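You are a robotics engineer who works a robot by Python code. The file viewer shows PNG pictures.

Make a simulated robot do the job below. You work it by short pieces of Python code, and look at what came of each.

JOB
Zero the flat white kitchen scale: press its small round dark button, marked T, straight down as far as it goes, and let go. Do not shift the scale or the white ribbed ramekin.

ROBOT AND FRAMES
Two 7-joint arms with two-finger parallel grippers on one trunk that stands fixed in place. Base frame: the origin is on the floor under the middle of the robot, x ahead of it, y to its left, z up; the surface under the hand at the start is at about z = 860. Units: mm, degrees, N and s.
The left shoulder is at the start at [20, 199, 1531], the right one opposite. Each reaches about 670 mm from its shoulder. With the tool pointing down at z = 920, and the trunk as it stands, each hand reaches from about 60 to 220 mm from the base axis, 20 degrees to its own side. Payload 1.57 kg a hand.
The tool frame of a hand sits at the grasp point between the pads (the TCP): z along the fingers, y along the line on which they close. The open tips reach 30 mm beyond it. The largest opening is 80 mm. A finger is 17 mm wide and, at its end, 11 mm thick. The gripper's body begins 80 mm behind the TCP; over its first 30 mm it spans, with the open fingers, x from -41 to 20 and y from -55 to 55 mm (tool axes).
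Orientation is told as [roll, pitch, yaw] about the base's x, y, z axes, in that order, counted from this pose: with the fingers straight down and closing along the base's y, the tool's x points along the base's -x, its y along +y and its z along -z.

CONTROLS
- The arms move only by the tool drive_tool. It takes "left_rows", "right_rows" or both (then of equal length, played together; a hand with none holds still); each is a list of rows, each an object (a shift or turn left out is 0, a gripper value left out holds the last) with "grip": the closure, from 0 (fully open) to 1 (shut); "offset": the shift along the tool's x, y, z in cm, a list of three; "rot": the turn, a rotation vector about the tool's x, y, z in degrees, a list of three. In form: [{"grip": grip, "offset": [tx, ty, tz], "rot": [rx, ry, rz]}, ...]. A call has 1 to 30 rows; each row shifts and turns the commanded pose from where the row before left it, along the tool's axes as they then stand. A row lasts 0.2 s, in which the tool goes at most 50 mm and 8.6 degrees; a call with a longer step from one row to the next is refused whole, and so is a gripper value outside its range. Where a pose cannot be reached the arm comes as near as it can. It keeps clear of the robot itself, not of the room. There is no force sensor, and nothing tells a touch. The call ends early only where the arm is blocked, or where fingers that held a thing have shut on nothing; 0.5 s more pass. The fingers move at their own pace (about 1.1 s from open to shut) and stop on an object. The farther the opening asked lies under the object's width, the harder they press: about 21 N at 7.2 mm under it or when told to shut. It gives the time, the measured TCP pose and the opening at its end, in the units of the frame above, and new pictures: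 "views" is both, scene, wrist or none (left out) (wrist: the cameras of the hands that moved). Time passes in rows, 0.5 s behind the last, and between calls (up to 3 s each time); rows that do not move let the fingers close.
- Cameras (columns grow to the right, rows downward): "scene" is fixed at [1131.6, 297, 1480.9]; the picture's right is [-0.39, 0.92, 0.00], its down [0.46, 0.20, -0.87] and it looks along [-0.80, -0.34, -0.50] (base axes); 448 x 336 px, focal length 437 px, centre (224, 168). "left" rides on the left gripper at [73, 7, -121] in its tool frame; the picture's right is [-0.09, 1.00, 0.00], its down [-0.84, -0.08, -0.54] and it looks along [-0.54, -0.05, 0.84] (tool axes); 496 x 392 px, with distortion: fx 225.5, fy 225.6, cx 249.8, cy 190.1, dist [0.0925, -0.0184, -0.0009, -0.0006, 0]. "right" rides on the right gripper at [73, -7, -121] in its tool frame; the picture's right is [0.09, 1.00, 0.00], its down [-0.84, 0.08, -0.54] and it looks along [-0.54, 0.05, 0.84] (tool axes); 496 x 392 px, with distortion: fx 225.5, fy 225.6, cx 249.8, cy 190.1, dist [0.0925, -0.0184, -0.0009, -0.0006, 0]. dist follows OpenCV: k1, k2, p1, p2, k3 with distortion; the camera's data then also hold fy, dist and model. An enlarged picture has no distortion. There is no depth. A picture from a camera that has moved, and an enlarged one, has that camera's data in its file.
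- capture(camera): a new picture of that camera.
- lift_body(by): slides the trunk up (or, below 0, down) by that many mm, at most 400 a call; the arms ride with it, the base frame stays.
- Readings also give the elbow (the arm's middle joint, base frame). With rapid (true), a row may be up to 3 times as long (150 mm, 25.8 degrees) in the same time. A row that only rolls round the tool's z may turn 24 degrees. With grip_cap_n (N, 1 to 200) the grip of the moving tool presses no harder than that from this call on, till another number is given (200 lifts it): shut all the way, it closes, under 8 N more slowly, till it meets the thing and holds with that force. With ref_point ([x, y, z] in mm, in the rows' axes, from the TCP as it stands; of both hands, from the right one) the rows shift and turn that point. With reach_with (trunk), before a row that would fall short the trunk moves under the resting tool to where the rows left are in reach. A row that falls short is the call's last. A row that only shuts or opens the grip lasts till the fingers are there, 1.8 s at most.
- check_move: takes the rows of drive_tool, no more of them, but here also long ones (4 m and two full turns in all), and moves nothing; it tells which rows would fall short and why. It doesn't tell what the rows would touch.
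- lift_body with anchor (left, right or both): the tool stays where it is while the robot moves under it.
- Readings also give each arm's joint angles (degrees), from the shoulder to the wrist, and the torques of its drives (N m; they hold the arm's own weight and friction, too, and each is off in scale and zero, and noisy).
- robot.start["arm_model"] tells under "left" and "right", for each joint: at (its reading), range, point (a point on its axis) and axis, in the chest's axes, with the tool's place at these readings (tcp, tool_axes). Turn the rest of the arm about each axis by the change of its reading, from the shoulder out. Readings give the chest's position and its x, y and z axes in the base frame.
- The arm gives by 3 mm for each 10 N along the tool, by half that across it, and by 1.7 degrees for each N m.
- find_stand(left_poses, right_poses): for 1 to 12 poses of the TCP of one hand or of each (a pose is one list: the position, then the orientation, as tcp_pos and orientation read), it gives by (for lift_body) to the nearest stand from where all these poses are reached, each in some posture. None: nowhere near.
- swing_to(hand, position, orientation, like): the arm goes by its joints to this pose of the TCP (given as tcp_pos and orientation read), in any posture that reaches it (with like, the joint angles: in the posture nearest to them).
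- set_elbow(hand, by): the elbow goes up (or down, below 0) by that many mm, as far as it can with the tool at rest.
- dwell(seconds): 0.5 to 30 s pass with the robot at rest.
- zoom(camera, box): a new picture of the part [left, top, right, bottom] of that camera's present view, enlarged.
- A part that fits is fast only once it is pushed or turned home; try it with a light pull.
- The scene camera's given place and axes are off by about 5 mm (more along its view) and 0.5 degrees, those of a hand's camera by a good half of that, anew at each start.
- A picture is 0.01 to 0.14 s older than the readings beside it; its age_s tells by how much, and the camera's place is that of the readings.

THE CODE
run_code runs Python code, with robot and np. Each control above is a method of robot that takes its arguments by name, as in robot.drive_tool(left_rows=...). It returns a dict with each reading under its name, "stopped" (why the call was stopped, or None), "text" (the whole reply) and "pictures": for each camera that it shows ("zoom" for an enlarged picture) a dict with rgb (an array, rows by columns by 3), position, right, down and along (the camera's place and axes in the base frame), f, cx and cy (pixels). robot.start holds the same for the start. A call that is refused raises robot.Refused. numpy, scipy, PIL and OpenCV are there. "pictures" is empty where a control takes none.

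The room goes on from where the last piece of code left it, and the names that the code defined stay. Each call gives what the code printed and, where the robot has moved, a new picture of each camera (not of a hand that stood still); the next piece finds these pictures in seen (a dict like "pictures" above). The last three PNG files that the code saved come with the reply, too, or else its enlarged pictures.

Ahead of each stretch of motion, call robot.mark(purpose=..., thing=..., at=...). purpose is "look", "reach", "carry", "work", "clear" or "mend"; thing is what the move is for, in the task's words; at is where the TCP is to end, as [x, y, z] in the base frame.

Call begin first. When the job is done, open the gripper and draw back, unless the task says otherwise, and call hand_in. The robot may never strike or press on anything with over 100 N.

Request:
begin()

```text
The code runs in /workdir/runs/start0.
time_s: 0.0
left_tcp_pos: [395.9, 295.7, 1252.5]
left_orientation: [0.0, 0.0, 0.0]
left_opening: 79.9
left_joint angles: [63.6, 47.9, -63.3, 75.8, 71.6, -91.9, 23.5]
left_joint torques: [8.7, 2.35, 4.63, 1.61, 0.04, -0.08, -0.09]
left_elbow: [185.7, 361.4, 1462.6]
right_tcp_pos: [218.8, -271.6, 1159.5]
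right_orientation: [0.0, 0.0, 0.1]
right_opening: 79.9
right_joint angles: [-7.5, 50.1, -14.6, 122.8, 44.8, -94.4, 33.5]
right_joint torques: [3.25, 3.49, 2.83, 2.65, -0.01, -0.04, 0.02]
right_elbow: [22.3, -375.7, 1368.6]
trunk travel left (down, up): [-906.0, 334.0]
chest position: [-0.5, -0.0, 1531.9]
chest axes: [[1.0, 0.0, 0.0], [0.0, 1.0, 0.0], [0.0, 0.0, 1.0]]
at 0 s; pictures: scene, right, left
```

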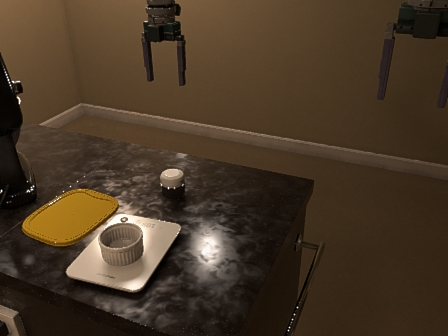

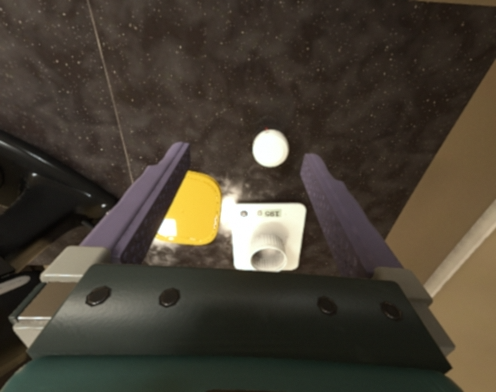

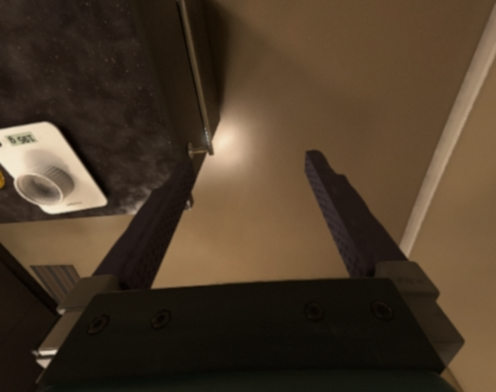

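```python
from PIL import Image
import os
print(robot.start.keys())
print(robot.start['arm_model'])
for k,p in robot.start['pictures'].items():
    print(k,{a:b for a,b in p.items() if a!='rgb'})
zs=robot.zoom(camera='scene',box=[60,195,190,300])['pictures']['zoom']
zr=robot.zoom(camera='right',box=[220,190,320,280])['pictures']['zoom']
zl=robot.zoom(camera='left',box=[0,110,120,220])['pictures']['zoom']
for z in (zs,zr,zl): print(z['rgb'].shape,{a:b for a,b in z.items() if a!='rgb'})
```

```text
dict_keys(['stopped', 'text', 'time_s', 'left_tcp_pos', 'left_orientation', 'left_opening', 'left_joint angles', 'left_joint torques', 'left_elbow', 'right_tcp_pos', 'right_orientation', 'right_opening', 'right_joint angles', 'right_joint torques', 'right_elbow', 'trunk travel left (down, up)', 'chest position', 'chest axes', 'pictures', 'arm_model'])
{'left': {'at': [63.64, 47.87, -63.27, 75.8, 71.6, -91.86, 23.53], 'range': [[-66.0, 170.0], [-23.0, 147.0], [-147.0, 147.0], [2.0, 144.0], [-164.0, 164.0], [-115.0, 115.0], [-172.0, 172.0]], 'point': [[20.0, 137.8, 0.0], [20.0, 198.9, 0.0], [63.1, 252.2, -21.4], [184.6, 360.6, -68.4], [259.5, 355.1, -74.4], [397.1, 295.2, -69.5], [397.1, 295.2, -124.5]], 'axis': [[0.0, -1.0, 0.0], [0.4441, 0.0, 0.896], [-0.6011, -0.7416, 0.2979], [-0.0977, -0.3017, -0.9484], [-0.9164, 0.3989, -0.0325], [-0.3992, -0.9169, 0.0], [0.0, 0.0, 1.0]], 'slides': [False, False, False, False, False, False, False], 'tcp': [397.1, 295.2, -279.5], 'tool_axes': [[-1.0, -0.0001, 0.0], [-0.0001, 1.0, 0.0], [0.0, 0.0, -1.0]]}, 'right': {'at': [-7.54, 50.11, -14.6, 122.79, 44.79, -94.41, 33.5], 'range': [[-66.0, 170.0], [-23.0, 147.0], [-147.0, 147.0], [2.0, 144.0], [-164.0, 164.0], [-115.0, 115.0], [-172.0, 172.0]], 'point': [[20.0, -137.8, 0.0], [20.0, -198.9, 0.0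], [14.0, -254.0, -45.6], [24.3, -378.2, -160.4], [94.4, -353.9, -173.6], [219.1, -271.1, -162.1], [219.1, -271.1, -217.1]], 'axis': [[0.0, -1.0, 0.0], [-0.9914, 0.0, 0.1312], [-0.0842, -0.7672, -0.6358], [0.3474, -0.6207, 0.7029], [0.8307, 0.5515, 0.0764], [0.5531, -0.8331, 0.0007], [0.0, -0.0008, -1.0]], 'slides': [False, False, False, False, False, False, False], 'tcp': [219.2, -271.2, -372.1], 'tool_axes': [[-1.0, -0.0013, 0.0], [-0.0013, 1.0, -0.0008], [0.0, -0.0008, -1.0]]}}
scene {'position': array([1131.6,  297. , 1480.9]), 'right': array([-0.3947,  0.9188,  0.    ]), 'down': array([ 0.4579,  0.1967, -0.867 ]), 'along': array([-0.7966, -0.3422, -0.4984]), 'f': 437.3, 'cx': 224.0, 'cy': 168.0, 'age_s': 0.028}
right {'position': array([ 147.9, -278.4, 1281.8]), 'right': array([-9.280e-02,  9.957e-01, -2.000e-04]), 'down': array([0.8373, 0.0781, 0.5412]), 'along': array([ 0.5389,  0.05  , -0.8409]), 'f': 225.5, 'cx': 249.8, 'cy': 190.1, 'fy': 225.6, 'dist': array([ 0.0925, -0.0184, -0.0009, -0.0006,  0.    ]), 'model': 'radial', 'age_s': 0.025}
left {'position': array([ 324.3,  302.3, 1373.5]), 'right': array([ 9.230e-02,  9.958e-01, -7.000e-04]), 'down': array([ 0.837 , -0.0772,  0.5418]), 'along': array([ 0.5394, -0.0507, -0.8405]), 'f': 225.5, 'cx': 249.8, 'cy': 190.1, 'fy': 225.6, 'dist': array([ 0.0925, -0.0184, -0.0009, -0.0006,  0.    ]), 'model': 'radial', 'age_s': 0.039}
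(336, 448, 3) {'position': array([1131.6,  297. , 1480.9]), 'right': array([-0.3947,  0.9188,  0.    ]), 'down': array([ 0.4579,  0.1967, -0.867 ]), 'along': array([-0.7966, -0.3422, -0.4984]), 'f': 1399.3, 'cx': 540.8, 'cy': -86.4, 'age_s': 0.028}
(388, 496, 3) {'position': array([ 147.9, -278.4, 1281.8]), 'right': array([-9.280e-02,  9.957e-01, -2.000e-04]), 'down': array([0.8373, 0.0781, 0.5412]), 'along': array([ 0.5389,  0.05  , -0.8409]), 'f': 985.5, 'cx': 160.8, 'cy': 0.2, 'age_s': 0.025}
(388, 496, 3) {'position': array([ 324.3,  302.3, 1373.5]), 'right': array([ 9.230e-02,  9.958e-01, -7.000e-04]), 'down': array([ 0.837 , -0.0772,  0.5418]), 'along': array([ 0.5394, -0.0507, -0.8405]), 'f': 823.8, 'cx': 898.3, 'cy': 281.5, 'age_s': 0.039}
at 0 s; pictures: 002_zoom.png, 003_zoom.png, 004_zoom.png
```

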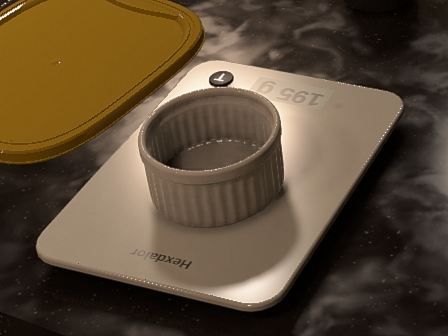

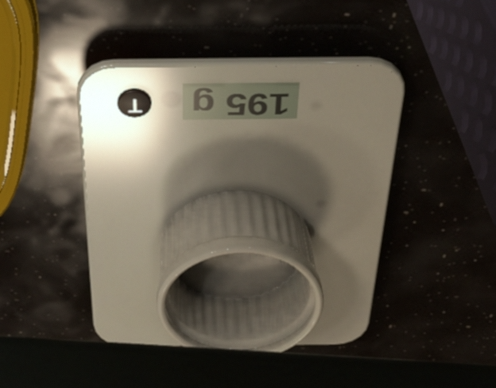

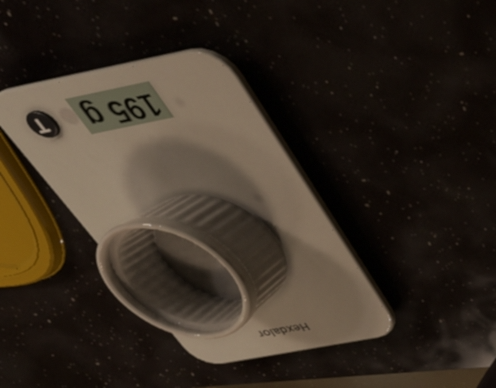

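```python
def ray(p,u,v):
    d=np.array(p['along'])+np.array(p['right'])*(u-p['cx'])/p['f']+np.array(p['down'])*(v-p['cy'])/p.get('fy',p['f'])
    return np.array(p['position'],float),d/np.linalg.norm(d)
def tri(rs):
    A=np.zeros((3,3));b=np.zeros(3)
    for o,d in rs:
        M=np.eye(3)-np.outer(d,d);A+=M;b+=M@o
    x=np.linalg.solve(A,b)
    return x,[np.round((np.eye(3)-np.outer(d,d))@(x-o),1) for o,d in rs]
def onz(p,u,v,z):
    o,d=ray(p,u,v);return o+d*(z-o[2])/d[2]
rs=[ray(zs,221,78),ray(zr,134.5,102.5),ray(zl,43,124)]
print(tri(rs));print(tri(rs[1:]));print(tri(rs[:2]))
zs2=robot.zoom(camera='scene',box=[92,200,167,256])['pictures']['zoom']
zr2=robot.zoom(camera='right',box=[220,190,280,237])['pictures']['zoom']
zl2=robot.zoom(camera='scene',box=[130,0,210,100])['pictures']['zoom']
```

```text
(array([ 470.57974023, -253.95039582,  875.11037815]), [array([  4.1, -11.8,   6. ]), array([-2. ,  8.2, -1.2]), array([-2.1,  3.6, -4.7])])
(array([ 473.67728674, -262.17330546,  875.4475002 ]), [array([ 0.3, -0.1,  0.2]), array([-0.3,  0.1, -0.2])])
(array([ 469.59404403, -252.70827852,  871.06749905]), [array([ 4.5, -9.3,  3.3]), array([-4.5,  9.3, -3.3])])
at 0 s; pictures: 005_zoom.png, 006_zoom.png, 007_zoom.png
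```

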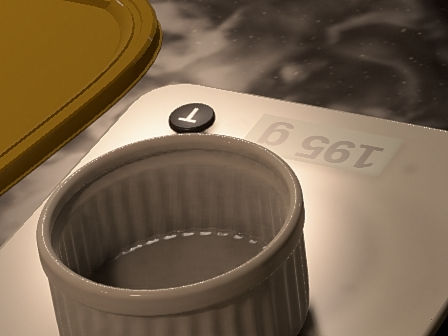

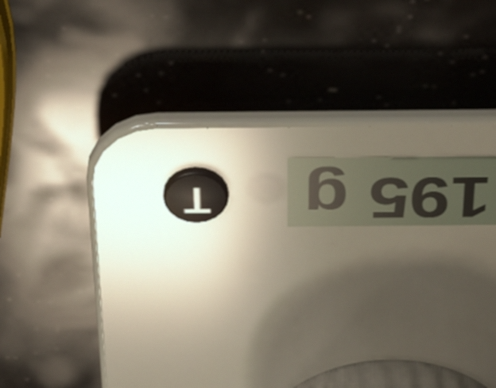

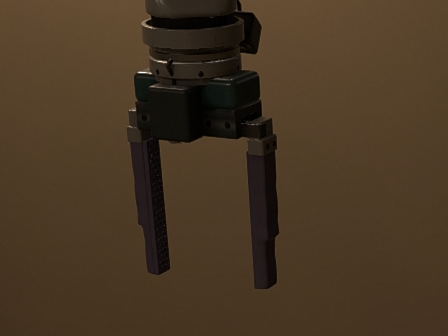

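```python
from scipy.spatial.transform import Rotation as R
def proj(p,X):
    d=np.array(X,float)-p['position']
    z=d@p['along']
    return p['cx']+p['f']*(d@p['right'])/z, p['cy']+p['f']*(d@p['down'])/z
# finger tips in the scene camera
for y in (-45.5,45.5):
    print(proj(zl2,[218.8,-271.6+y,1159.5-30]))
S=robot.start['pictures']['scene']
for n,uv in dict(corner=(313,181),backedge=(40,125),front=(0,273),front2=(165,335),side=(243,335),timer=(173,195)).items():
    print(n,onz(S,*uv,860).round())
print('ramekin rim centre',tri([ray(zr,240,303),ray(zl,172,277),ray(zs,210,128)]))
for pitch in (0,-5,-10,-15,-20,-25,-30):
    try:
        r=robot.find_stand(right_poses=[[473-30*np.sin(np.radians(-pitch)),-262,z,0,pitch,0] for z in (895,960)])
        print(pitch,r['text'])
    except Exception as e: print(pitch,e)
```

```text
(np.float64(136.01593220167723), np.float64(255.29617450438627))
(np.float64(241.87267069427935), np.float64(270.71435918956956))
corner [109. 120. 860.]
backedge [ 116. -827.  860.]
front [ 706. -376.  860.]
front2 [706.   4. 860.]
side [653. 127. 860.]
timer [ 319. -195.  860.]
ramekin rim centre (array([ 566.00782448, -189.11030618,  919.85399008]), [array([-2.9,  7.1, -1.8]), array([-0.1,  3.7, -4.1]), array([  3.1, -10.7,   5.9])])
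0 by: None
-5 by: -400.0
-10 by: -400.0
-15 by: -400.0
-20 by: -400.0
-25 by: -400.0
-30 by: -300.0
at 0 s; pictures: scene
```

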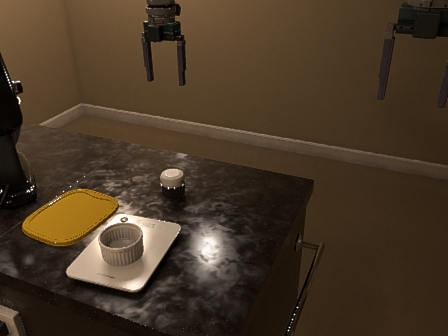

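```python
R0=np.diag([-1.,1,-1])
def Rtool(o): return R.from_euler('xyz',o,degrees=True).as_matrix()@R0
def rows_for(p0,Ra,poses,grips=None):
    rows=[];p=np.array(p0,float);Rc=Ra
    for i,(q,Rq) in enumerate(poses):
        r={'offset':(Rc.T@(np.array(q)-p)/10).tolist(),'rot':R.from_matrix(Rc.T@Rq).as_rotvec(degrees=True).tolist()}
        if grips is not None: r['grip']=float(grips[i])
        rows.append(r);p=np.array(q,float);Rc=Rq
    return rows
print(tri([ray(zs,221-21.4,78-13.8),ray(zr,134.5,102.5),ray(zl,43,124)]))
p0=np.array(robot.start['right_tcp_pos']);Ra=Rtool(robot.start['right_orientation'])
B=np.array([473.5,-262,878.])
for pitch in (-10,-15,-20,-25):
    Rb=Rtool([0,pitch,0])
    tcp=B-Rb@np.array([8.5,0,30])
    for z in (1160,1190):
        poses=[([tcp[0],tcp[1],z-d],Rb) for d in (0,20,40,60,80)]
        print(pitch,z,tcp.round(1),robot.check_move(right_rows=rows_for(p0,Ra,poses))['text'])
```

```text
(array([ 471.03831176, -259.60456203,  878.57912722]), [array([ 1.9, -2. , -0.3]), array([0.1, 2.6, 0.2]), array([-2. , -0.6,  0. ])])
-10 1160 [ 476.7 -262.   909. ] right hand would fall short: row 3, 4, 5 (row 3: the arm is stretched; short by 18.0 mm and 0.0 degrees; the last pose is in reach with the trunk moved by -200.0 mm; with reach_with the robot looks for a place from which the rows are in reach)
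-10 1190 [ 476.7 -262.   909. ] right hand would fall short: row 4, 5 (row 4: the arm is stretched; short by 9.0 mm and 0.0 degrees; the last pose is in reach with the trunk moved by -150.0 mm; with reach_with the robot looks for a place from which the rows are in reach)
-15 1160 [ 473.9 -262.   909.2] right hand would fall short: row 5 (row 5: the arm is stretched; short by 20.0 mm and 0.0 degrees; the last pose is in reach with the trunk moved by -150.0 mm; with reach_with the robot looks for a place from which the rows are in reach)
-15 1190 [ 473.9 -262.   909.2] every row is in reach
-20 1160 [ 471.2 -262.   909.1] every row is in reach
-20 1190 [ 471.2 -262.   909.1] every row is in reach
-25 1160 [ 468.5 -262.   908.8] every row is in reach
-25 1190 [ 468.5 -262.   908.8] every row is in reach
at 0 s; pictures: scene
```

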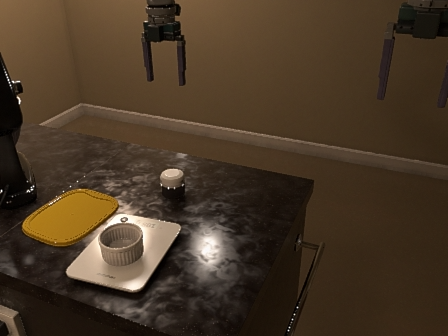

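```python
from scipy.spatial.transform import Slerp
def line(p0,Ra,p1,Rb,n,ease=True):
    t=np.arange(1,n+1)/n
    s=t*t*(3-2*t) if ease else t
    sl=Slerp([0,1],R.from_matrix([Ra,Rb]))
    return [(np.array(p0)+(np.array(p1)-np.array(p0))*a,sl(a).as_matrix()) for a in s]
Rb=Rtool([0,-15,0])
p1=np.array([473.,-261.5,1159.5])
robot.mark(purpose='reach',thing='T button of the kitchen scale',at=[473,-261.5,940])
r=robot.drive_tool(right_rows=rows_for(p0,Ra,line(p0,Ra,p1,Rb,9),[1]*9),views='both')
print(r['text'])
import cv2
def projd(p,X):
    d=np.array(X,float)-p['position']
    c=np.array([[d@p['right'],d@p['down'],d@p['along']]])
    K=np.array([[p['f'],0,p['cx']],[0,p.get('fy',p['f']),p['cy']],[0,0,1]])
    return cv2.projectPoints(c,np.zeros(3),np.zeros(3),K,np.array(p.get('dist',np.zeros(5)),float))[0].ravel()
u,v=projd(r['pictures']['right'],B);print(u,v)
zr3=robot.zoom(camera='right',box=[int(u-45),max(0,int(v-35)),int(u+45),max(0,int(v-35))+70])['pictures']['zoom']
print(proj(zr3,B))
zt=robot.zoom(camera='right',box=[205,115,295,185])['pictures']['zoom']
```

```text
time_s: 2.4
left_tcp_pos: [395.9, 295.7, 1252.5]
left_orientation: [0.0, 0.0, 0.0]
left_opening: 79.9
left_joint angles: [63.6, 47.9, -63.3, 75.8, 71.6, -91.9, 23.5]
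left_joint torques: [8.62, 2.08, 4.57, 1.46, 0.07, -0.1, -0.1]
left_elbow: [185.7, 361.4, 1462.6]
right_tcp_pos: [473.3, -260.8, 1159.5]
right_orientation: [-0.3, -15.3, 0.3]
right_opening: 0.0
right_joint angles: [45.8, 21.4, -29.8, 51.1, 33.1, -73.8, 7.5]
right_joint torques: [8.9, 1.24, 1.97, 3.38, -0.14, 0.26, 0.07]
right_elbow: [200.1, -274.9, 1388.0]
right joints allow a turn about the tool's z of: [200.0, -190.0]
trunk travel left (down, up): [-906.0, 334.0]
chest position: [-0.5, -0.0, 1531.9]
chest axes: [[1.0, 0.0, 0.0], [0.0, 1.0, 0.0], [0.0, 0.0, 1.0]]
254.02665619623158 38.50332353580123
(np.float64(248.07913205093791), np.float64(192.42046268761453))
at 2 s; pictures: scene, right, 026_zoom.png, 027_zoom.png
```

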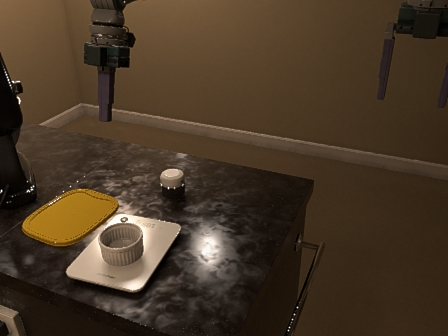

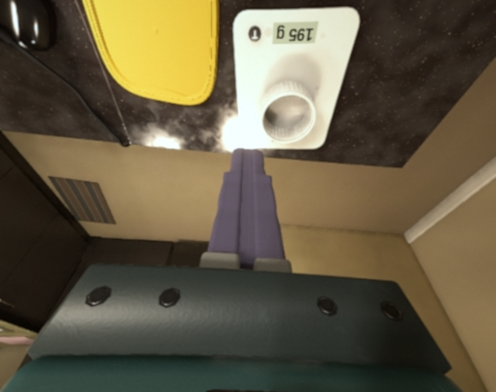

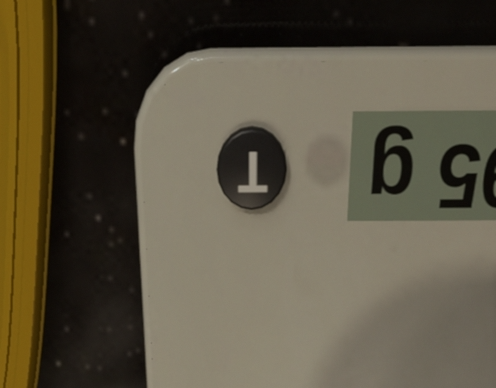

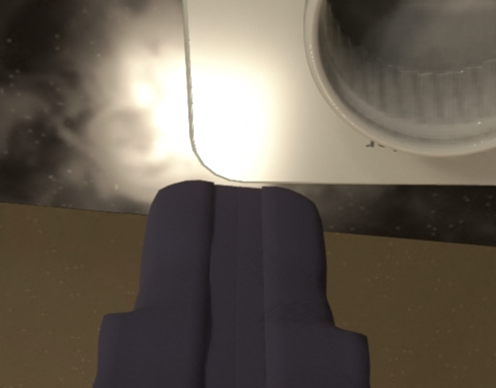

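```python
print(tri([ray(zr2,197,200),ray(zr3,252.5,171.5)]))
print(tri([ray(zr2,196.5,197),ray(zr3,252,168.5)]))
pc=np.array(r['right_tcp_pos']);Rc=Rtool(r['right_orientation'])
for q in ([8.5,0,30],[8.5,-11,30],[8.5,11,30],[0,0,30],[-8.5,0,30],[8.5,0,0]):
    print(q,np.round(proj(zt,pc+Rc@np.array(q)),1))
print(Rc.T@(zt['position']-pc),zt['f'])
zs3=robot.zoom(camera='scene',box=[70,78,145,134])['pictures']['zoom']
for q in ([8.5,-11,30],[8.5,11,30],[-8.5,-11,30],[-8.5,11,30]):
    print(q,np.round(proj(zs3,pc+Rc@np.array(q)),1))
# left hand clearance from the counter side
L=robot.start['pictures']['left']
def rayd(p,u,v):
    K=np.array([[p['f'],0,p['cx']],[0,p.get('fy',p['f']),p['cy']],[0,0,1]])
    x,y=cv2.undistortPoints(np.array([[[u,v]]],float),K,np.array(p.get('dist',np.zeros(5)),float)).ravel()
    d=p['along']+p['right']*x+p['down']*y
    return np.array(p['position'],float),d/np.linalg.norm(d)
print('rail end',tri([rayd(L,211,152),ray(S,322-6.7,244-4.3)]))
```

```text
(array([ 466.78807085, -261.79356415,  885.83605619]), [array([-0. ,  0.3,  0. ]), array([ 0. , -0.3, -0. ])])
(array([ 466.33723394, -261.97979315,  885.12602429]), [array([-0. ,  0.3,  0. ]), array([ 0. , -0.3, -0. ])])
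[8.5, 0, 30] [248.3 191.3]
[8.5, -11, 30] [163.7 184. ]
[8.5, 11, 30] [332.4 198.5]
[0, 0, 30] [242.4 250.8]
[-8.5, 0, 30] [236.8 307.1]
[8.5, 0, 0] [249.1 297.7]
[  71.16032277   -6.31084668 -121.96996219] 1246.9
[8.5, -11, 30] [152.8 223.6]
[8.5, 11, 30] [206.  233.9]
[-8.5, -11, 30] [120.5 228.9]
[-8.5, 11, 30] [174.3 239.4]
rail end (array([490.85032375, 207.3150605 , 969.32333932]), [array([-0.1, -4.5,  1. ]), array([ 0.1,  4.5, -1. ])])
at 2 s; pictures: 029_zoom.png
```

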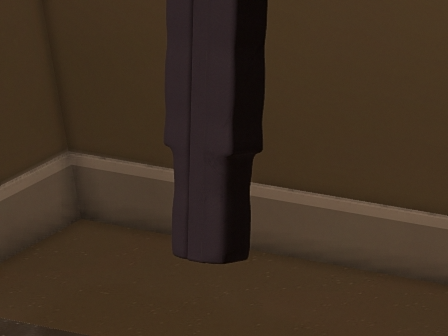

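```python
r1=r
robot.mark(purpose='reach',thing='T button of the kitchen scale',at=[473,-261,944])
r=robot.lift_body(by=-215)
print(r['text'])
r2=r
c=robot.capture(camera='right')['pictures']['right']
u,v=projd(c,[468,-262,882]);print(u,v)
zr4=robot.zoom(camera='right',box=[200,85,300,164])['pictures']['zoom']
zs4=robot.zoom(camera='scene',box=[88,180,163,236])['pictures']['zoom']
cl=robot.capture(camera='left')['pictures']['left']
print(projd(cl,[468,-262,882]))
```

```text
time_s: 5.7
left_tcp_pos: [396.9, 295.2, 1036.9]
left_orientation: [0.0, 0.0, 0.0]
left_opening: 79.9
left_joint angles: [63.7, 47.9, -63.5, 75.9, 71.7, -91.8, 23.7]
left_joint torques: [8.07, 1.96, 4.39, 1.41, 0.03, 0.02, -0.09]
left_elbow: [186.9, 360.1, 1248.2]
right_tcp_pos: [474.5, -260.9, 945.3]
right_orientation: [-0.3, -15.3, 0.3]
right_opening: 0.0
right_joint angles: [45.8, 21.3, -29.7, 50.8, 33.0, -73.5, 7.5]
right_joint torques: [8.89, 0.58, 1.87, 2.91, -0.06, 0.29, -0.01]
right_elbow: [199.0, -272.1, 1171.7]
trunk travel left (down, up): [-691.0, 549.0]
chest position: [0.9, -0.2, 1318.2]
chest axes: [[1.0, 0.0, 0.0], [0.0, 1.0, 0.0], [0.0, 0.0, 1.0]]
252.24342822230946 118.87724084587563
[-158.91592302  200.53017363]
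at 6 s; pictures: scene, right, left, 032_zoom.png, 033_zoom.png
```

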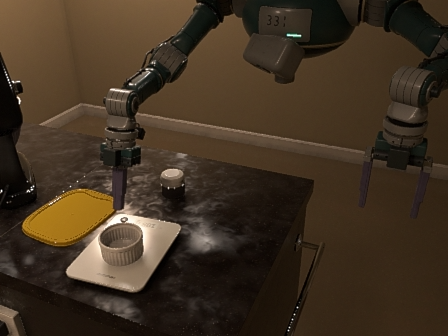

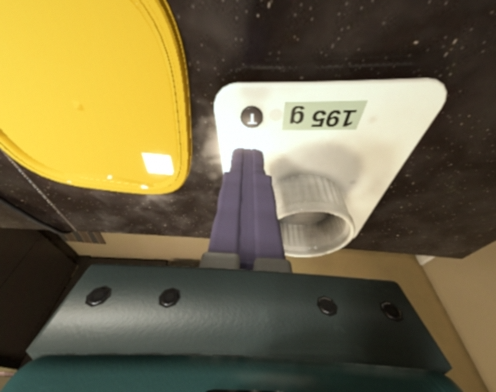

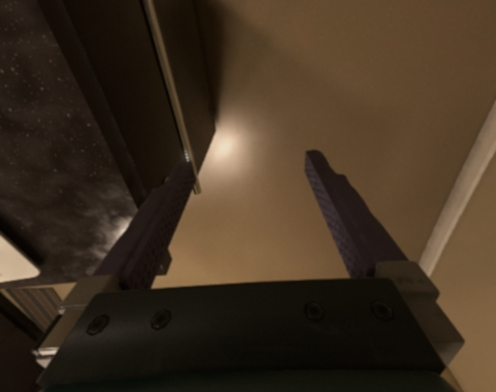

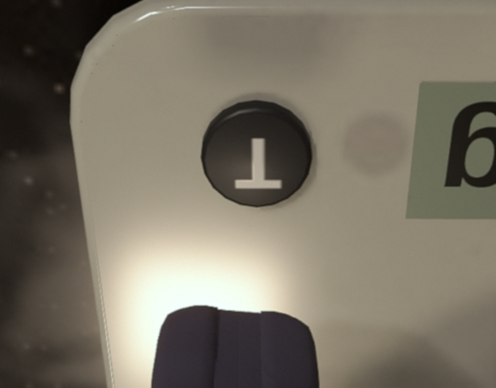

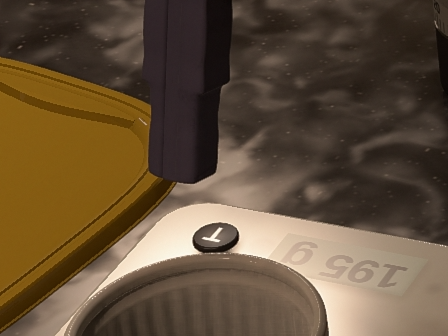

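```python
a,b,c4=ray(zr2,197,200),ray(zr3,252.5,171.5),ray(zr4,258,164)
for s in ([a,b,c4],[a,c4],[b,c4]): print(tri(s))
pc=np.array(r['right_tcp_pos']);Rc=Rtool(r['right_orientation'])
for q in ([8.5,0,30],[8.5,-11,30],[8.5,11,30],[0,0,30],[-8.5,-11,30],[-8.5,11,30],[-8.5,0,30]):
    X=pc+Rc@np.array(q)
    print(q,X.round(1),np.round(proj(zr4,X),1),np.round(proj(zs4,X),1))
for z in (874,878,882,886,890):
    X=onz(zr4,258,164,z)
    d=lambda p:(X-p['position'])@p['along']/p['f']
    print(X.round(1),np.round(proj(zs4,X),1),'dia',round(111*d(zr4),2),round(69.5*d(zr3),2),round(65*d(zr2),2),np.round(proj(zl,X),1))
print(zs4['f'])
zf=robot.zoom(camera='right',box=[222,100,282,170])['pictures']['zoom']
zs5=robot.zoom(camera='scene',box=[102,195,142,225])['pictures']['zoom']
im=Image.fromarray((255*(zs5['rgb']/255.)**0.6).astype(np.uint8)).resize((896,672),Image.LANCZOS);im.save('s5.png')
im=Image.fromarray((255*(zf['rgb']/255.)**0.6).astype(np.uint8)).resize((992,776),Image.LANCZOS);im.save('f5.png')
zs6=robot.zoom(camera='scene',box=[350,170,425,226])['pictures']['zoom']
im=Image.fromarray((255*(zs6['rgb']/255.)**0.6).astype(np.uint8)).resize((896,672),Image.LANCZOS);im.save('s6.png')
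```

```text
(array([ 466.73116855, -261.9492865 ,  885.31681692]), [array([-0.3,  0.1, -0.2]), array([-0.2, -0.5, -0. ]), array([0.5, 0.3, 0.3])])
(array([ 463.07773097, -262.37891408,  890.46004783]), [array([ 0. , -0.1, -0. ]), array([-0. ,  0.1,  0. ])])
(array([ 467.57251708, -261.82460641,  882.77704825]), [array([ 0. , -0.4,  0. ]), array([-0. ,  0.4, -0. ])])
[8.5, 0, 30] [ 474.2 -261.1  914.1] [256.4 320.9] [148.9 140.3]
[8.5, -11, 30] [ 474.3 -272.1  914.2] [180.5 314.4] [125.  133.8]
[8.5, 11, 30] [ 474.2 -250.1  914.1] [331.8 327.4] [173.1 146.8]
[0, 0, 30] [ 482.4 -261.   916.4] [250.9 374.1] [135.4 146.7]
[-8.5, -11, 30] [ 490.7 -272.   918.7] [173.8 418.7] [ 97.3 146.6]
[-8.5, 11, 30] [ 490.6 -250.   918.6] [317.2 430.3] [146.  159.9]
[-8.5, 0, 30] [ 490.6 -261.   918.6] [245.7 424.5] [121.6 153.2]
[ 472.8 -261.9  874. ] [162.4 222.9] dia 18.61 18.11 18.06 [ 44.5 121.2]
[ 470.4 -262.   878. ] [164.4 211.2] dia 18.17 17.87 17.9 [ 36.4 120.2]
[ 468.1 -262.2  882. ] [166.4 199.5] dia 17.74 17.62 17.74 [ 28.1 119.1]
[ 465.7 -262.3  886. ] [168.4 187.8] dia 17.3 17.38 17.58 [ 19.7 117.9]
[ 463.3 -262.5  890. ] [170.4 176. ] dia 16.86 17.14 17.42 [ 11.2 116.8]
2612.0
at 6 s; pictures: s5.png, f5.png, s6.png
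```

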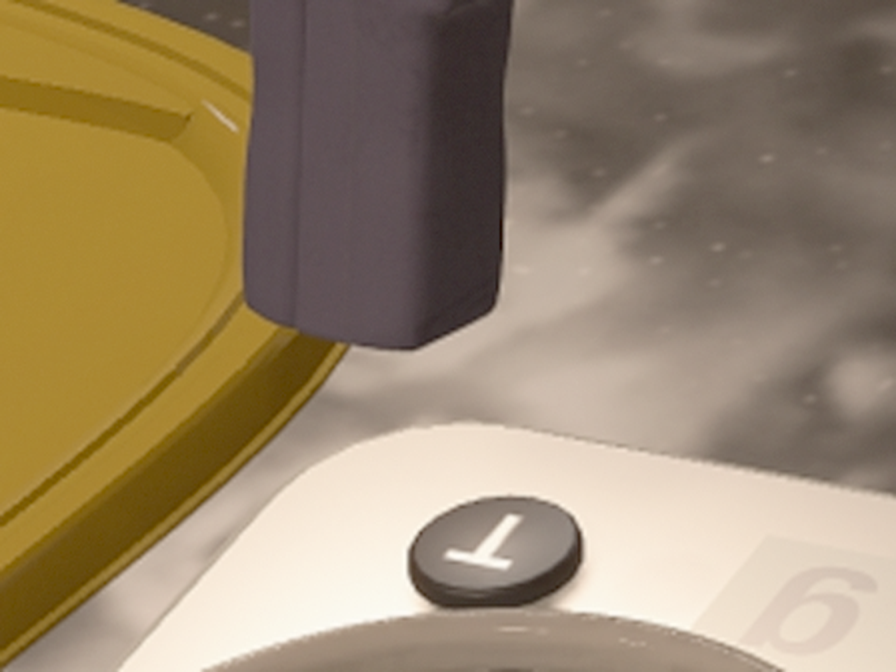

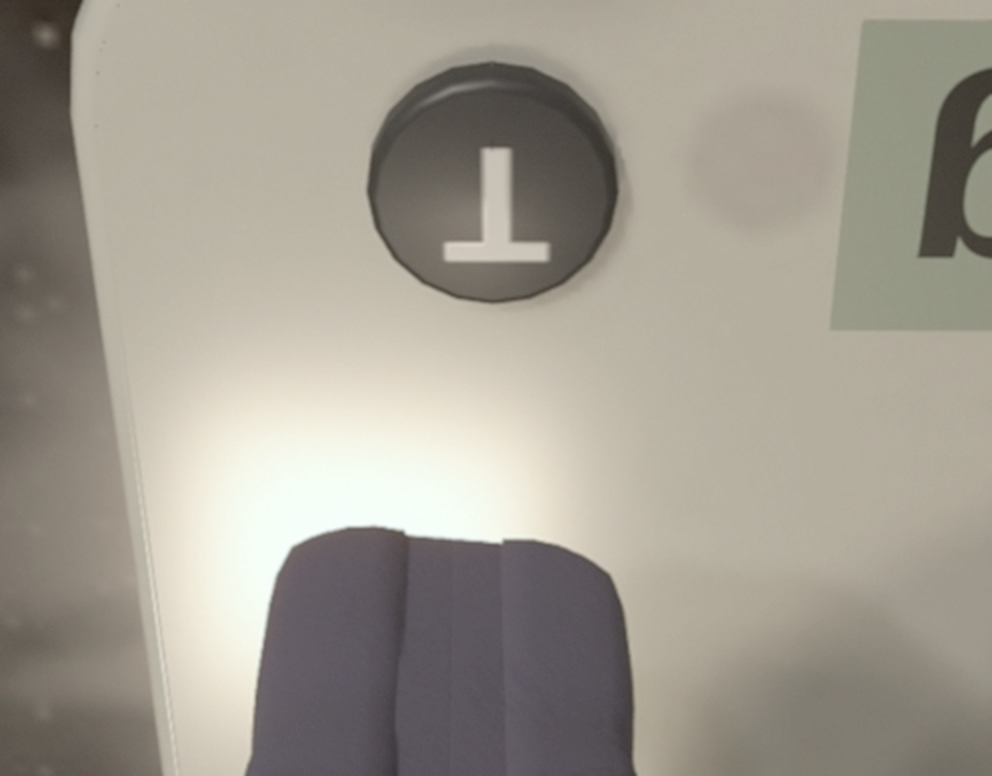

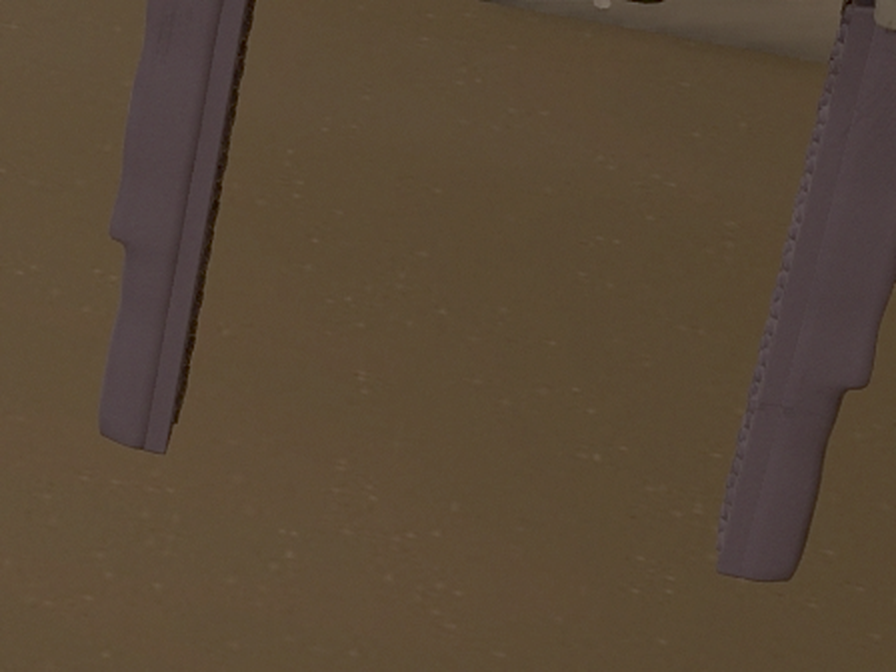

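```python
Bt,res=tri([ray(zr4,258+15,163+9.5),ray(zs4,215-48.5,235-25)])
print(Bt,res)
edge=pc+Rc@np.array([8.0,0,30])
d=Bt-edge;print(d)
goal=pc+d+np.array([0,0,8.])
robot.mark(purpose='reach',thing='T button of the kitchen scale',at=goal.round(1).tolist())
r=robot.drive_tool(right_rows=rows_for(pc,Rc,line(pc,Rc,goal,Rc,4)))
print(goal,r['text'])
def shots(tag):
    f=robot.zoom(camera='right',box=[215,110,295,173])['pictures']['zoom']
    s=robot.zoom(camera='scene',box=[102,200,142,230])['pictures']['zoom']
    for n,p in (('f',f),('s',s)):
        h,w=p['rgb'].shape[:2]
        Image.fromarray((255*(p['rgb']/255.)**0.6).astype(np.uint8)).resize((2*w,2*h),Image.LANCZOS).save(f'{n}{tag}.png')
    return f,s
f7,s7=shots('7')
```

```text
[ 471.04540719 -259.83766309  879.50926401] [array([ 0.2, -0.4,  0.1]), array([-0.2,  0.4, -0.1])]
[ -3.65503617   1.21836845 -34.7434257 ]
[ 470.84496383 -259.68163155  918.5565743 ] time_s: 6.8
left_tcp_pos: [396.8, 295.1, 1036.5]
left_orientation: [0.0, 0.0, 0.0]
left_opening: 79.9
left_joint angles: [63.7, 47.9, -63.5, 75.9, 71.7, -91.7, 23.7]
left_joint torques: [8.63, 2.5, 4.61, 1.42, 0.06, -0.07, -0.09]
left_elbow: [182.4, 360.5, 1248.9]
right_tcp_pos: [469.4, -259.3, 917.9]
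right_orientation: [-0.3, -15.3, 0.3]
right_opening: 0.0
right_joint angles: [44.7, 19.4, -30.0, 45.1, 32.3, -67.7, 6.0]
right_joint torques: [8.92, 0.66, 1.73, 3.29, -0.08, 0.23, 0.01]
right_elbow: [199.6, -268.1, 1167.6]
right joints allow a turn about the tool's z of: [190.0, -190.0]
trunk travel left (down, up): [-691.0, 549.0]
chest position: [0.9, -0.2, 1318.2]
chest axes: [[1.0, 0.0, -0.0001], [0.0, 1.0, 0.0001], [0.0001, -0.0001, 1.0]]
at 7 s; pictures: scene, right, f7.png, s7.png
```

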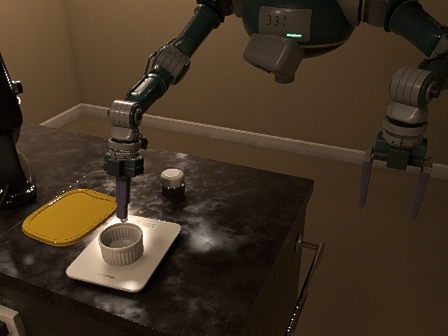

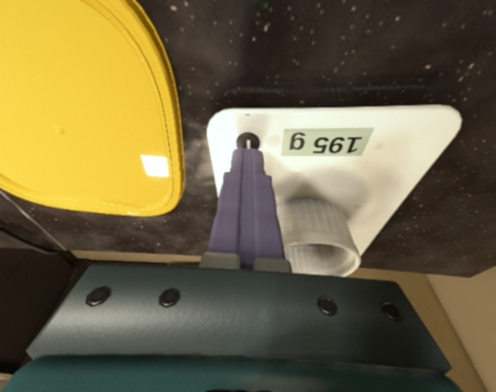

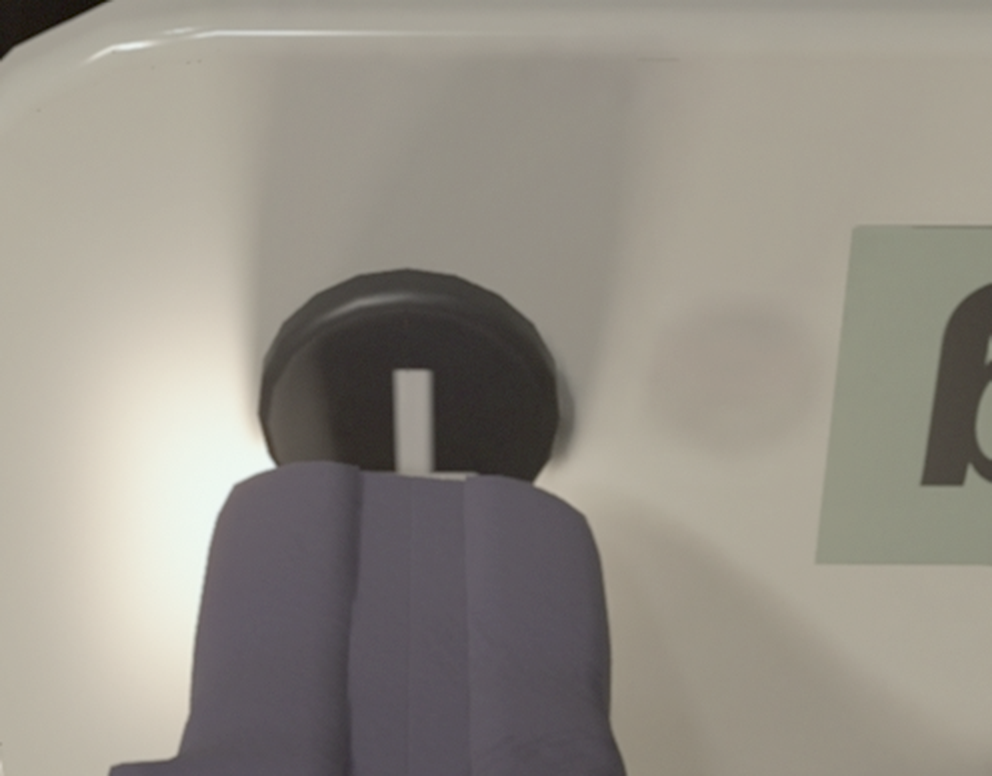

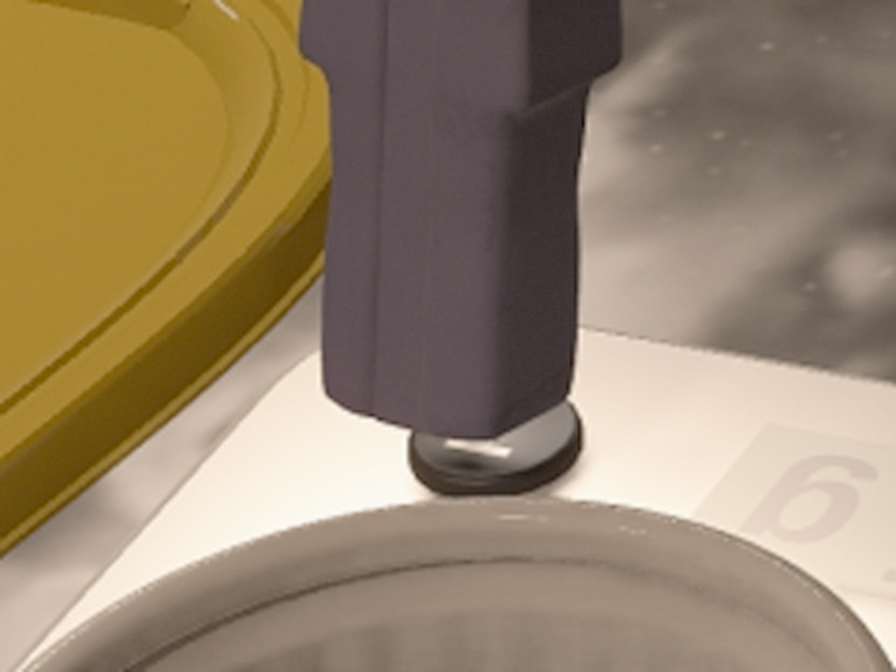

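```python
r3=r
pc=np.array(r['right_tcp_pos']);Rc=Rtool(r['right_orientation'])
goal=pc+np.array([0.3,0,-12.5])
robot.mark(purpose='work',thing='T button of the kitchen scale',at=goal.round(1).tolist())
r=robot.drive_tool(right_rows=rows_for(pc,Rc,line(pc,Rc,goal,Rc,5,ease=False)))
print(goal,r['text'])
f8,s8=shots('8')
```

```text
[ 469.7 -259.3  905.4] time_s: 8.1
left_tcp_pos: [396.9, 294.6, 1036.9]
left_orientation: [0.0, 0.0, 0.0]
left_opening: 79.9
left_joint angles: [63.6, 47.8, -63.5, 75.8, 71.6, -91.7, 23.6]
left_joint torques: [8.2, 2.22, 4.64, 1.44, 0.03, -0.01, -0.07]
left_elbow: [185.6, 361.0, 1249.2]
right_tcp_pos: [469.6, -260.3, 909.3]
right_orientation: [-0.3, -15.2, 0.3]
right_opening: 0.0
right_joint angles: [45.6, 18.1, -30.1, 40.8, 32.3, -65.1, 4.6]
right_joint torques: [6.91, -0.03, 0.9, 1.61, -0.09, 0.66, -0.01]
right_elbow: [203.2, -258.9, 1173.1]
right joints allow a turn about the tool's z of: [180.0, -180.0]
trunk travel left (down, up): [-691.0, 549.0]
chest position: [1.0, -0.6, 1318.4]
chest axes: [[1.0, 0.0, 0.0001], [0.0, 1.0, -0.0006], [-0.0001, 0.0006, 1.0]]
at 8 s; pictures: scene, right, f8.png, s8.png
```

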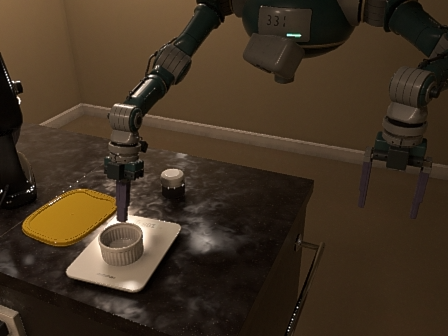

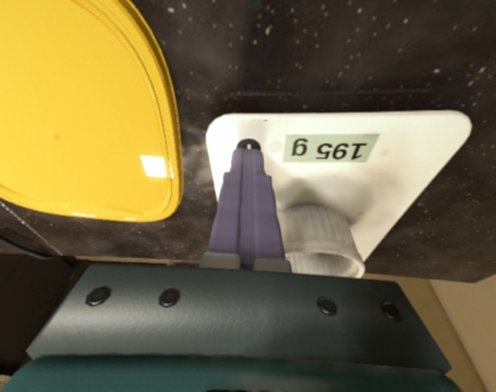

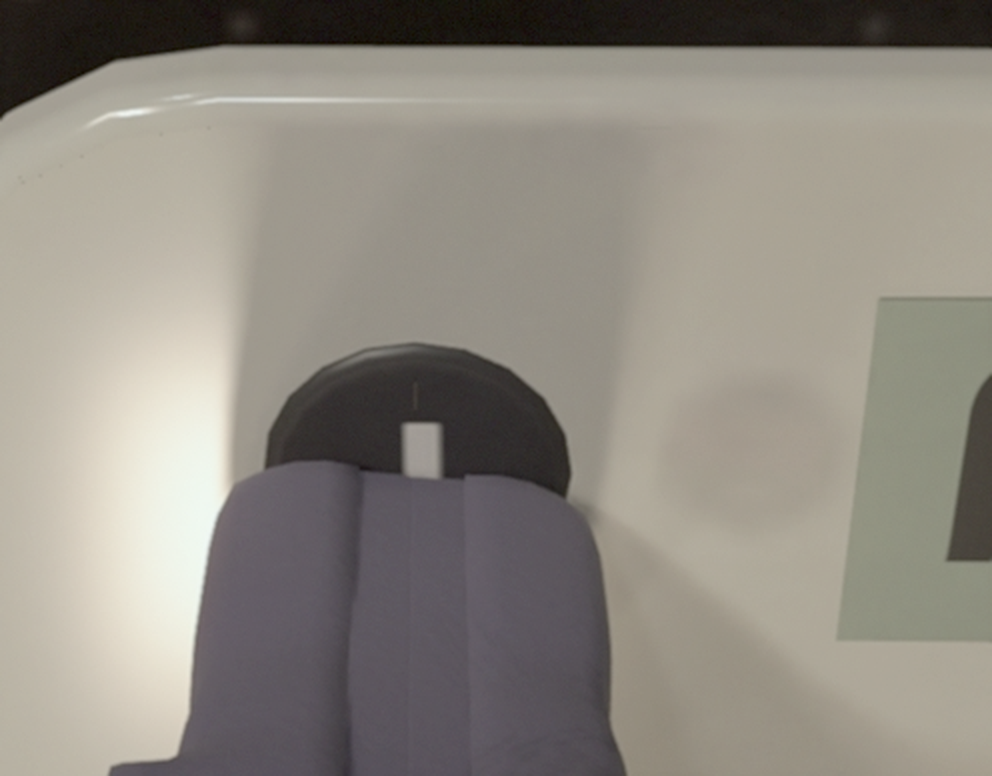

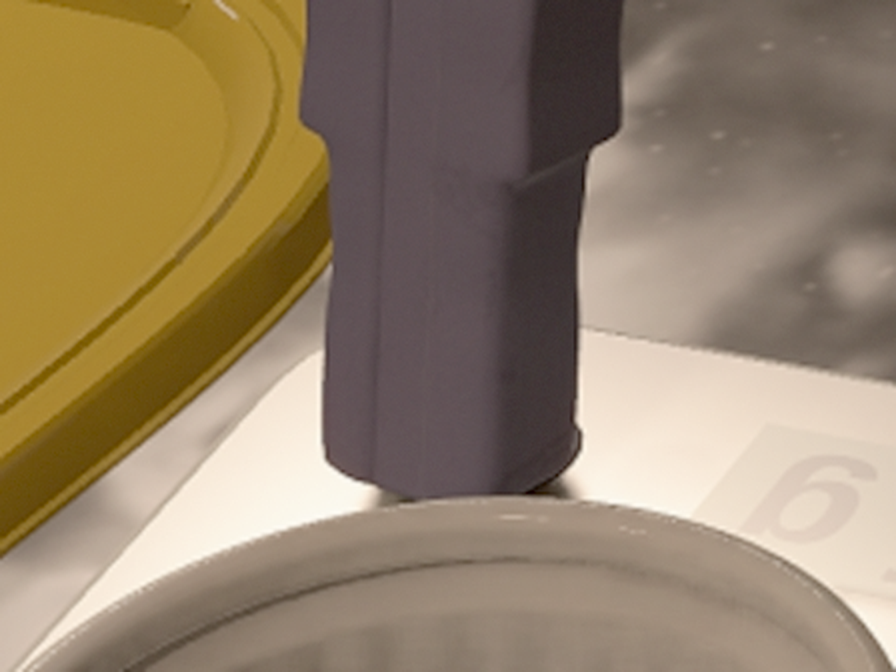

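```python
r4=r
robot.mark(purpose='work',thing='T button of the kitchen scale',at=[469.6,-260,908.5])
r=robot.drive_tool(right_rows=rows_for(goal,Rc,[(goal+np.array([0,0,-2.]),Rc)]))
print(r['text'])
f9,s9=shots('9')
```

```text
time_s: 8.5
left_tcp_pos: [396.7, 294.4, 1036.6]
left_orientation: [-0.1, 0.0, 0.0]
left_opening: 79.9
left_joint angles: [63.6, 47.8, -63.5, 75.8, 71.6, -91.6, 23.6]
left_joint torques: [8.22, 2.1, 4.51, 1.17, -0.01, -0.03, -0.07]
left_elbow: [185.6, 361.0, 1249.2]
right_tcp_pos: [469.8, -260.4, 909.1]
right_orientation: [-0.2, -14.7, 0.3]
right_opening: 0.0
right_joint angles: [46.2, 17.7, -30.1, 39.5, 32.4, -64.9, 4.2]
right_joint torques: [5.63, -0.43, 0.57, 1.03, -0.21, 1.37, -0.03]
right_elbow: [202.2, -260.4, 1173.0]
right joints allow a turn about the tool's z of: [180.0, -180.0]
trunk travel left (down, up): [-691.0, 549.0]
chest position: [0.8, -0.7, 1318.4]
chest axes: [[1.0, 0.0, -0.0002], [0.0, 1.0, -0.0009], [0.0002, 0.0009, 1.0]]
at 8 s; pictures: scene, f9.png, s9.png
```

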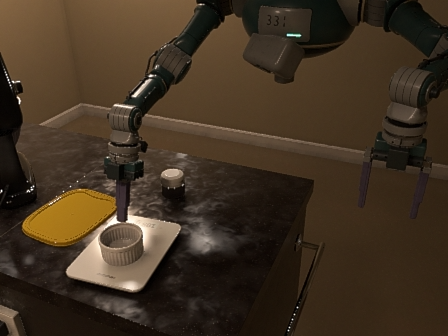

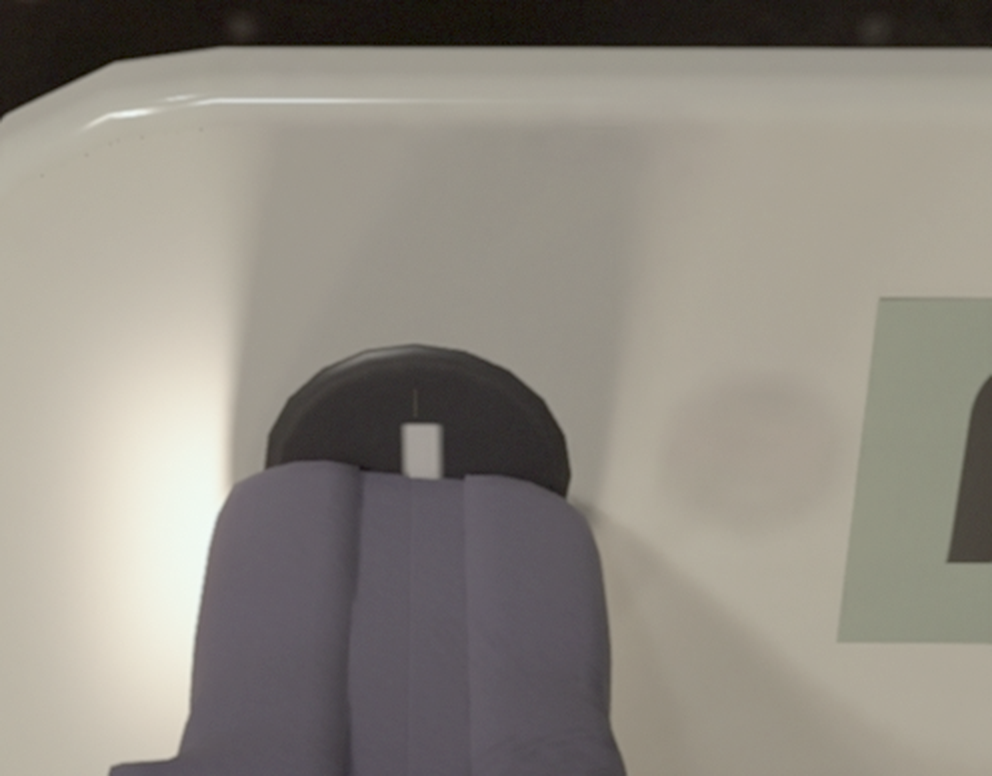

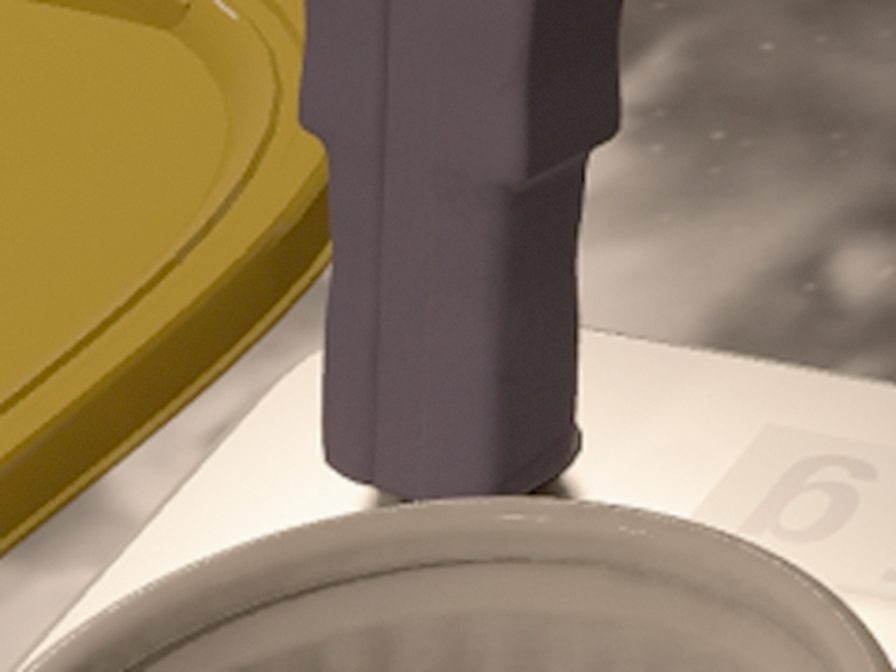

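```python
g0=goal+np.array([0,0,-2.])
pts=[g0+np.array(d) for d in ([0,0,7],[0,0,22],[-2,0,45],[-7,0,72],[-15,0,97],[-23,0,114],[-27,0,121])]
robot.mark(purpose='clear',thing='T button of the kitchen scale',at=pts[-1].round(1).tolist())
r=robot.drive_tool(right_rows=rows_for(g0,Rc,[(p,Rc) for p in pts],[1,1,0,0,0,0,0]),views='both')
print(r['text'])
u,v=projd(r['pictures']['right'],[490,-215,878])
za=robot.zoom(camera='right',box=[int(u-100),max(0,int(v-79)),int(u+100),max(0,int(v-79))+158])['pictures']['zoom']
zb=robot.zoom(camera='scene',box=[60,195,190,300])['pictures']['zoom']
Image.fromarray(za['rgb']).save('end_r.png')
Image.fromarray(np.hstack([zs['rgb'],zb['rgb'],((zs['rgb'].astype(int)+zb['rgb'])//2).astype(np.uint8)])).save('cmp.png')
```

```text
time_s: 10.2
left_tcp_pos: [396.8, 295.1, 1037.1]
left_orientation: [0.0, 0.0, 0.0]
left_opening: 79.9
left_joint angles: [63.7, 47.9, -63.5, 75.8, 71.7, -91.7, 23.6]
left_joint torques: [8.63, 2.34, 4.57, 1.71, 0.06, -0.1, -0.07]
left_elbow: [186.2, 360.3, 1247.7]
right_tcp_pos: [444.4, -259.5, 1024.1]
right_orientation: [-0.3, -14.9, 0.0]
right_opening: 79.9
right_joint angles: [41.8, 29.5, -25.3, 80.4, 36.1, -95.1, 16.6]
right_joint torques: [8.54, 1.69, 2.75, 2.64, -0.01, 0.16, -0.02]
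right_elbow: [178.3, -304.1, 1173.7]
right joints allow a turn about the tool's z of: [210.0, -200.0]
trunk travel left (down, up): [-691.0, 549.0]
chest position: [0.9, -0.2, 1318.2]
chest axes: [[1.0, 0.0, 0.0], [0.0, 1.0, 0.0], [0.0, 0.0, 1.0]]
at 10 s; pictures: scene, right, end_r.png, cmp.png
```

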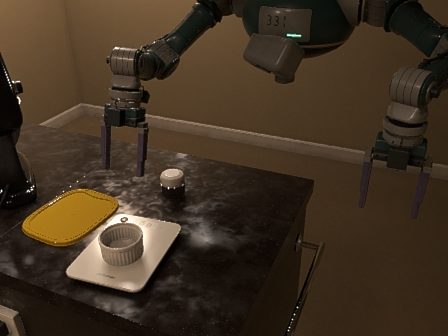

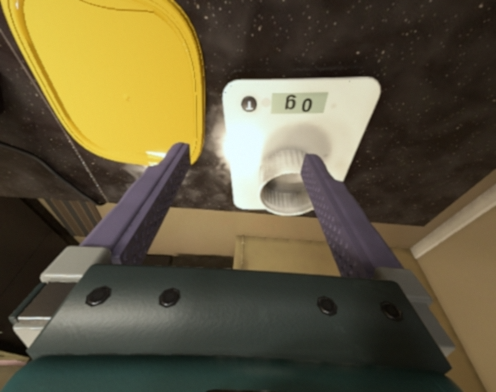

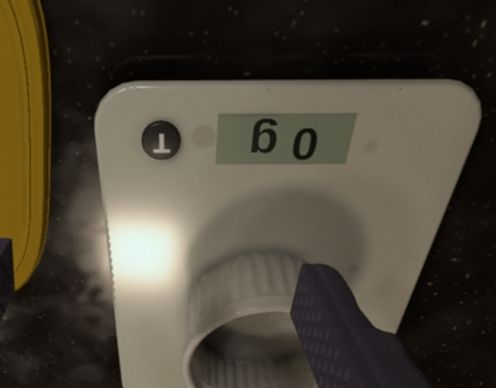

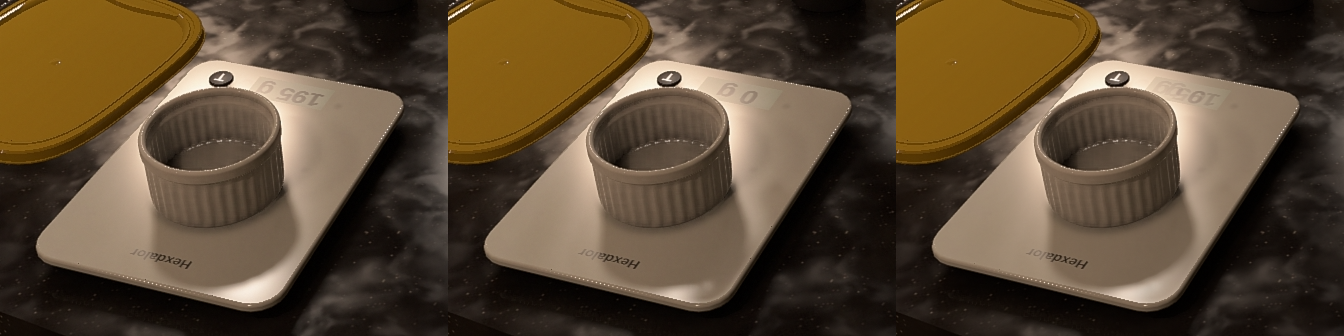

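Request:
hand_in()

```text
Handed in.
```

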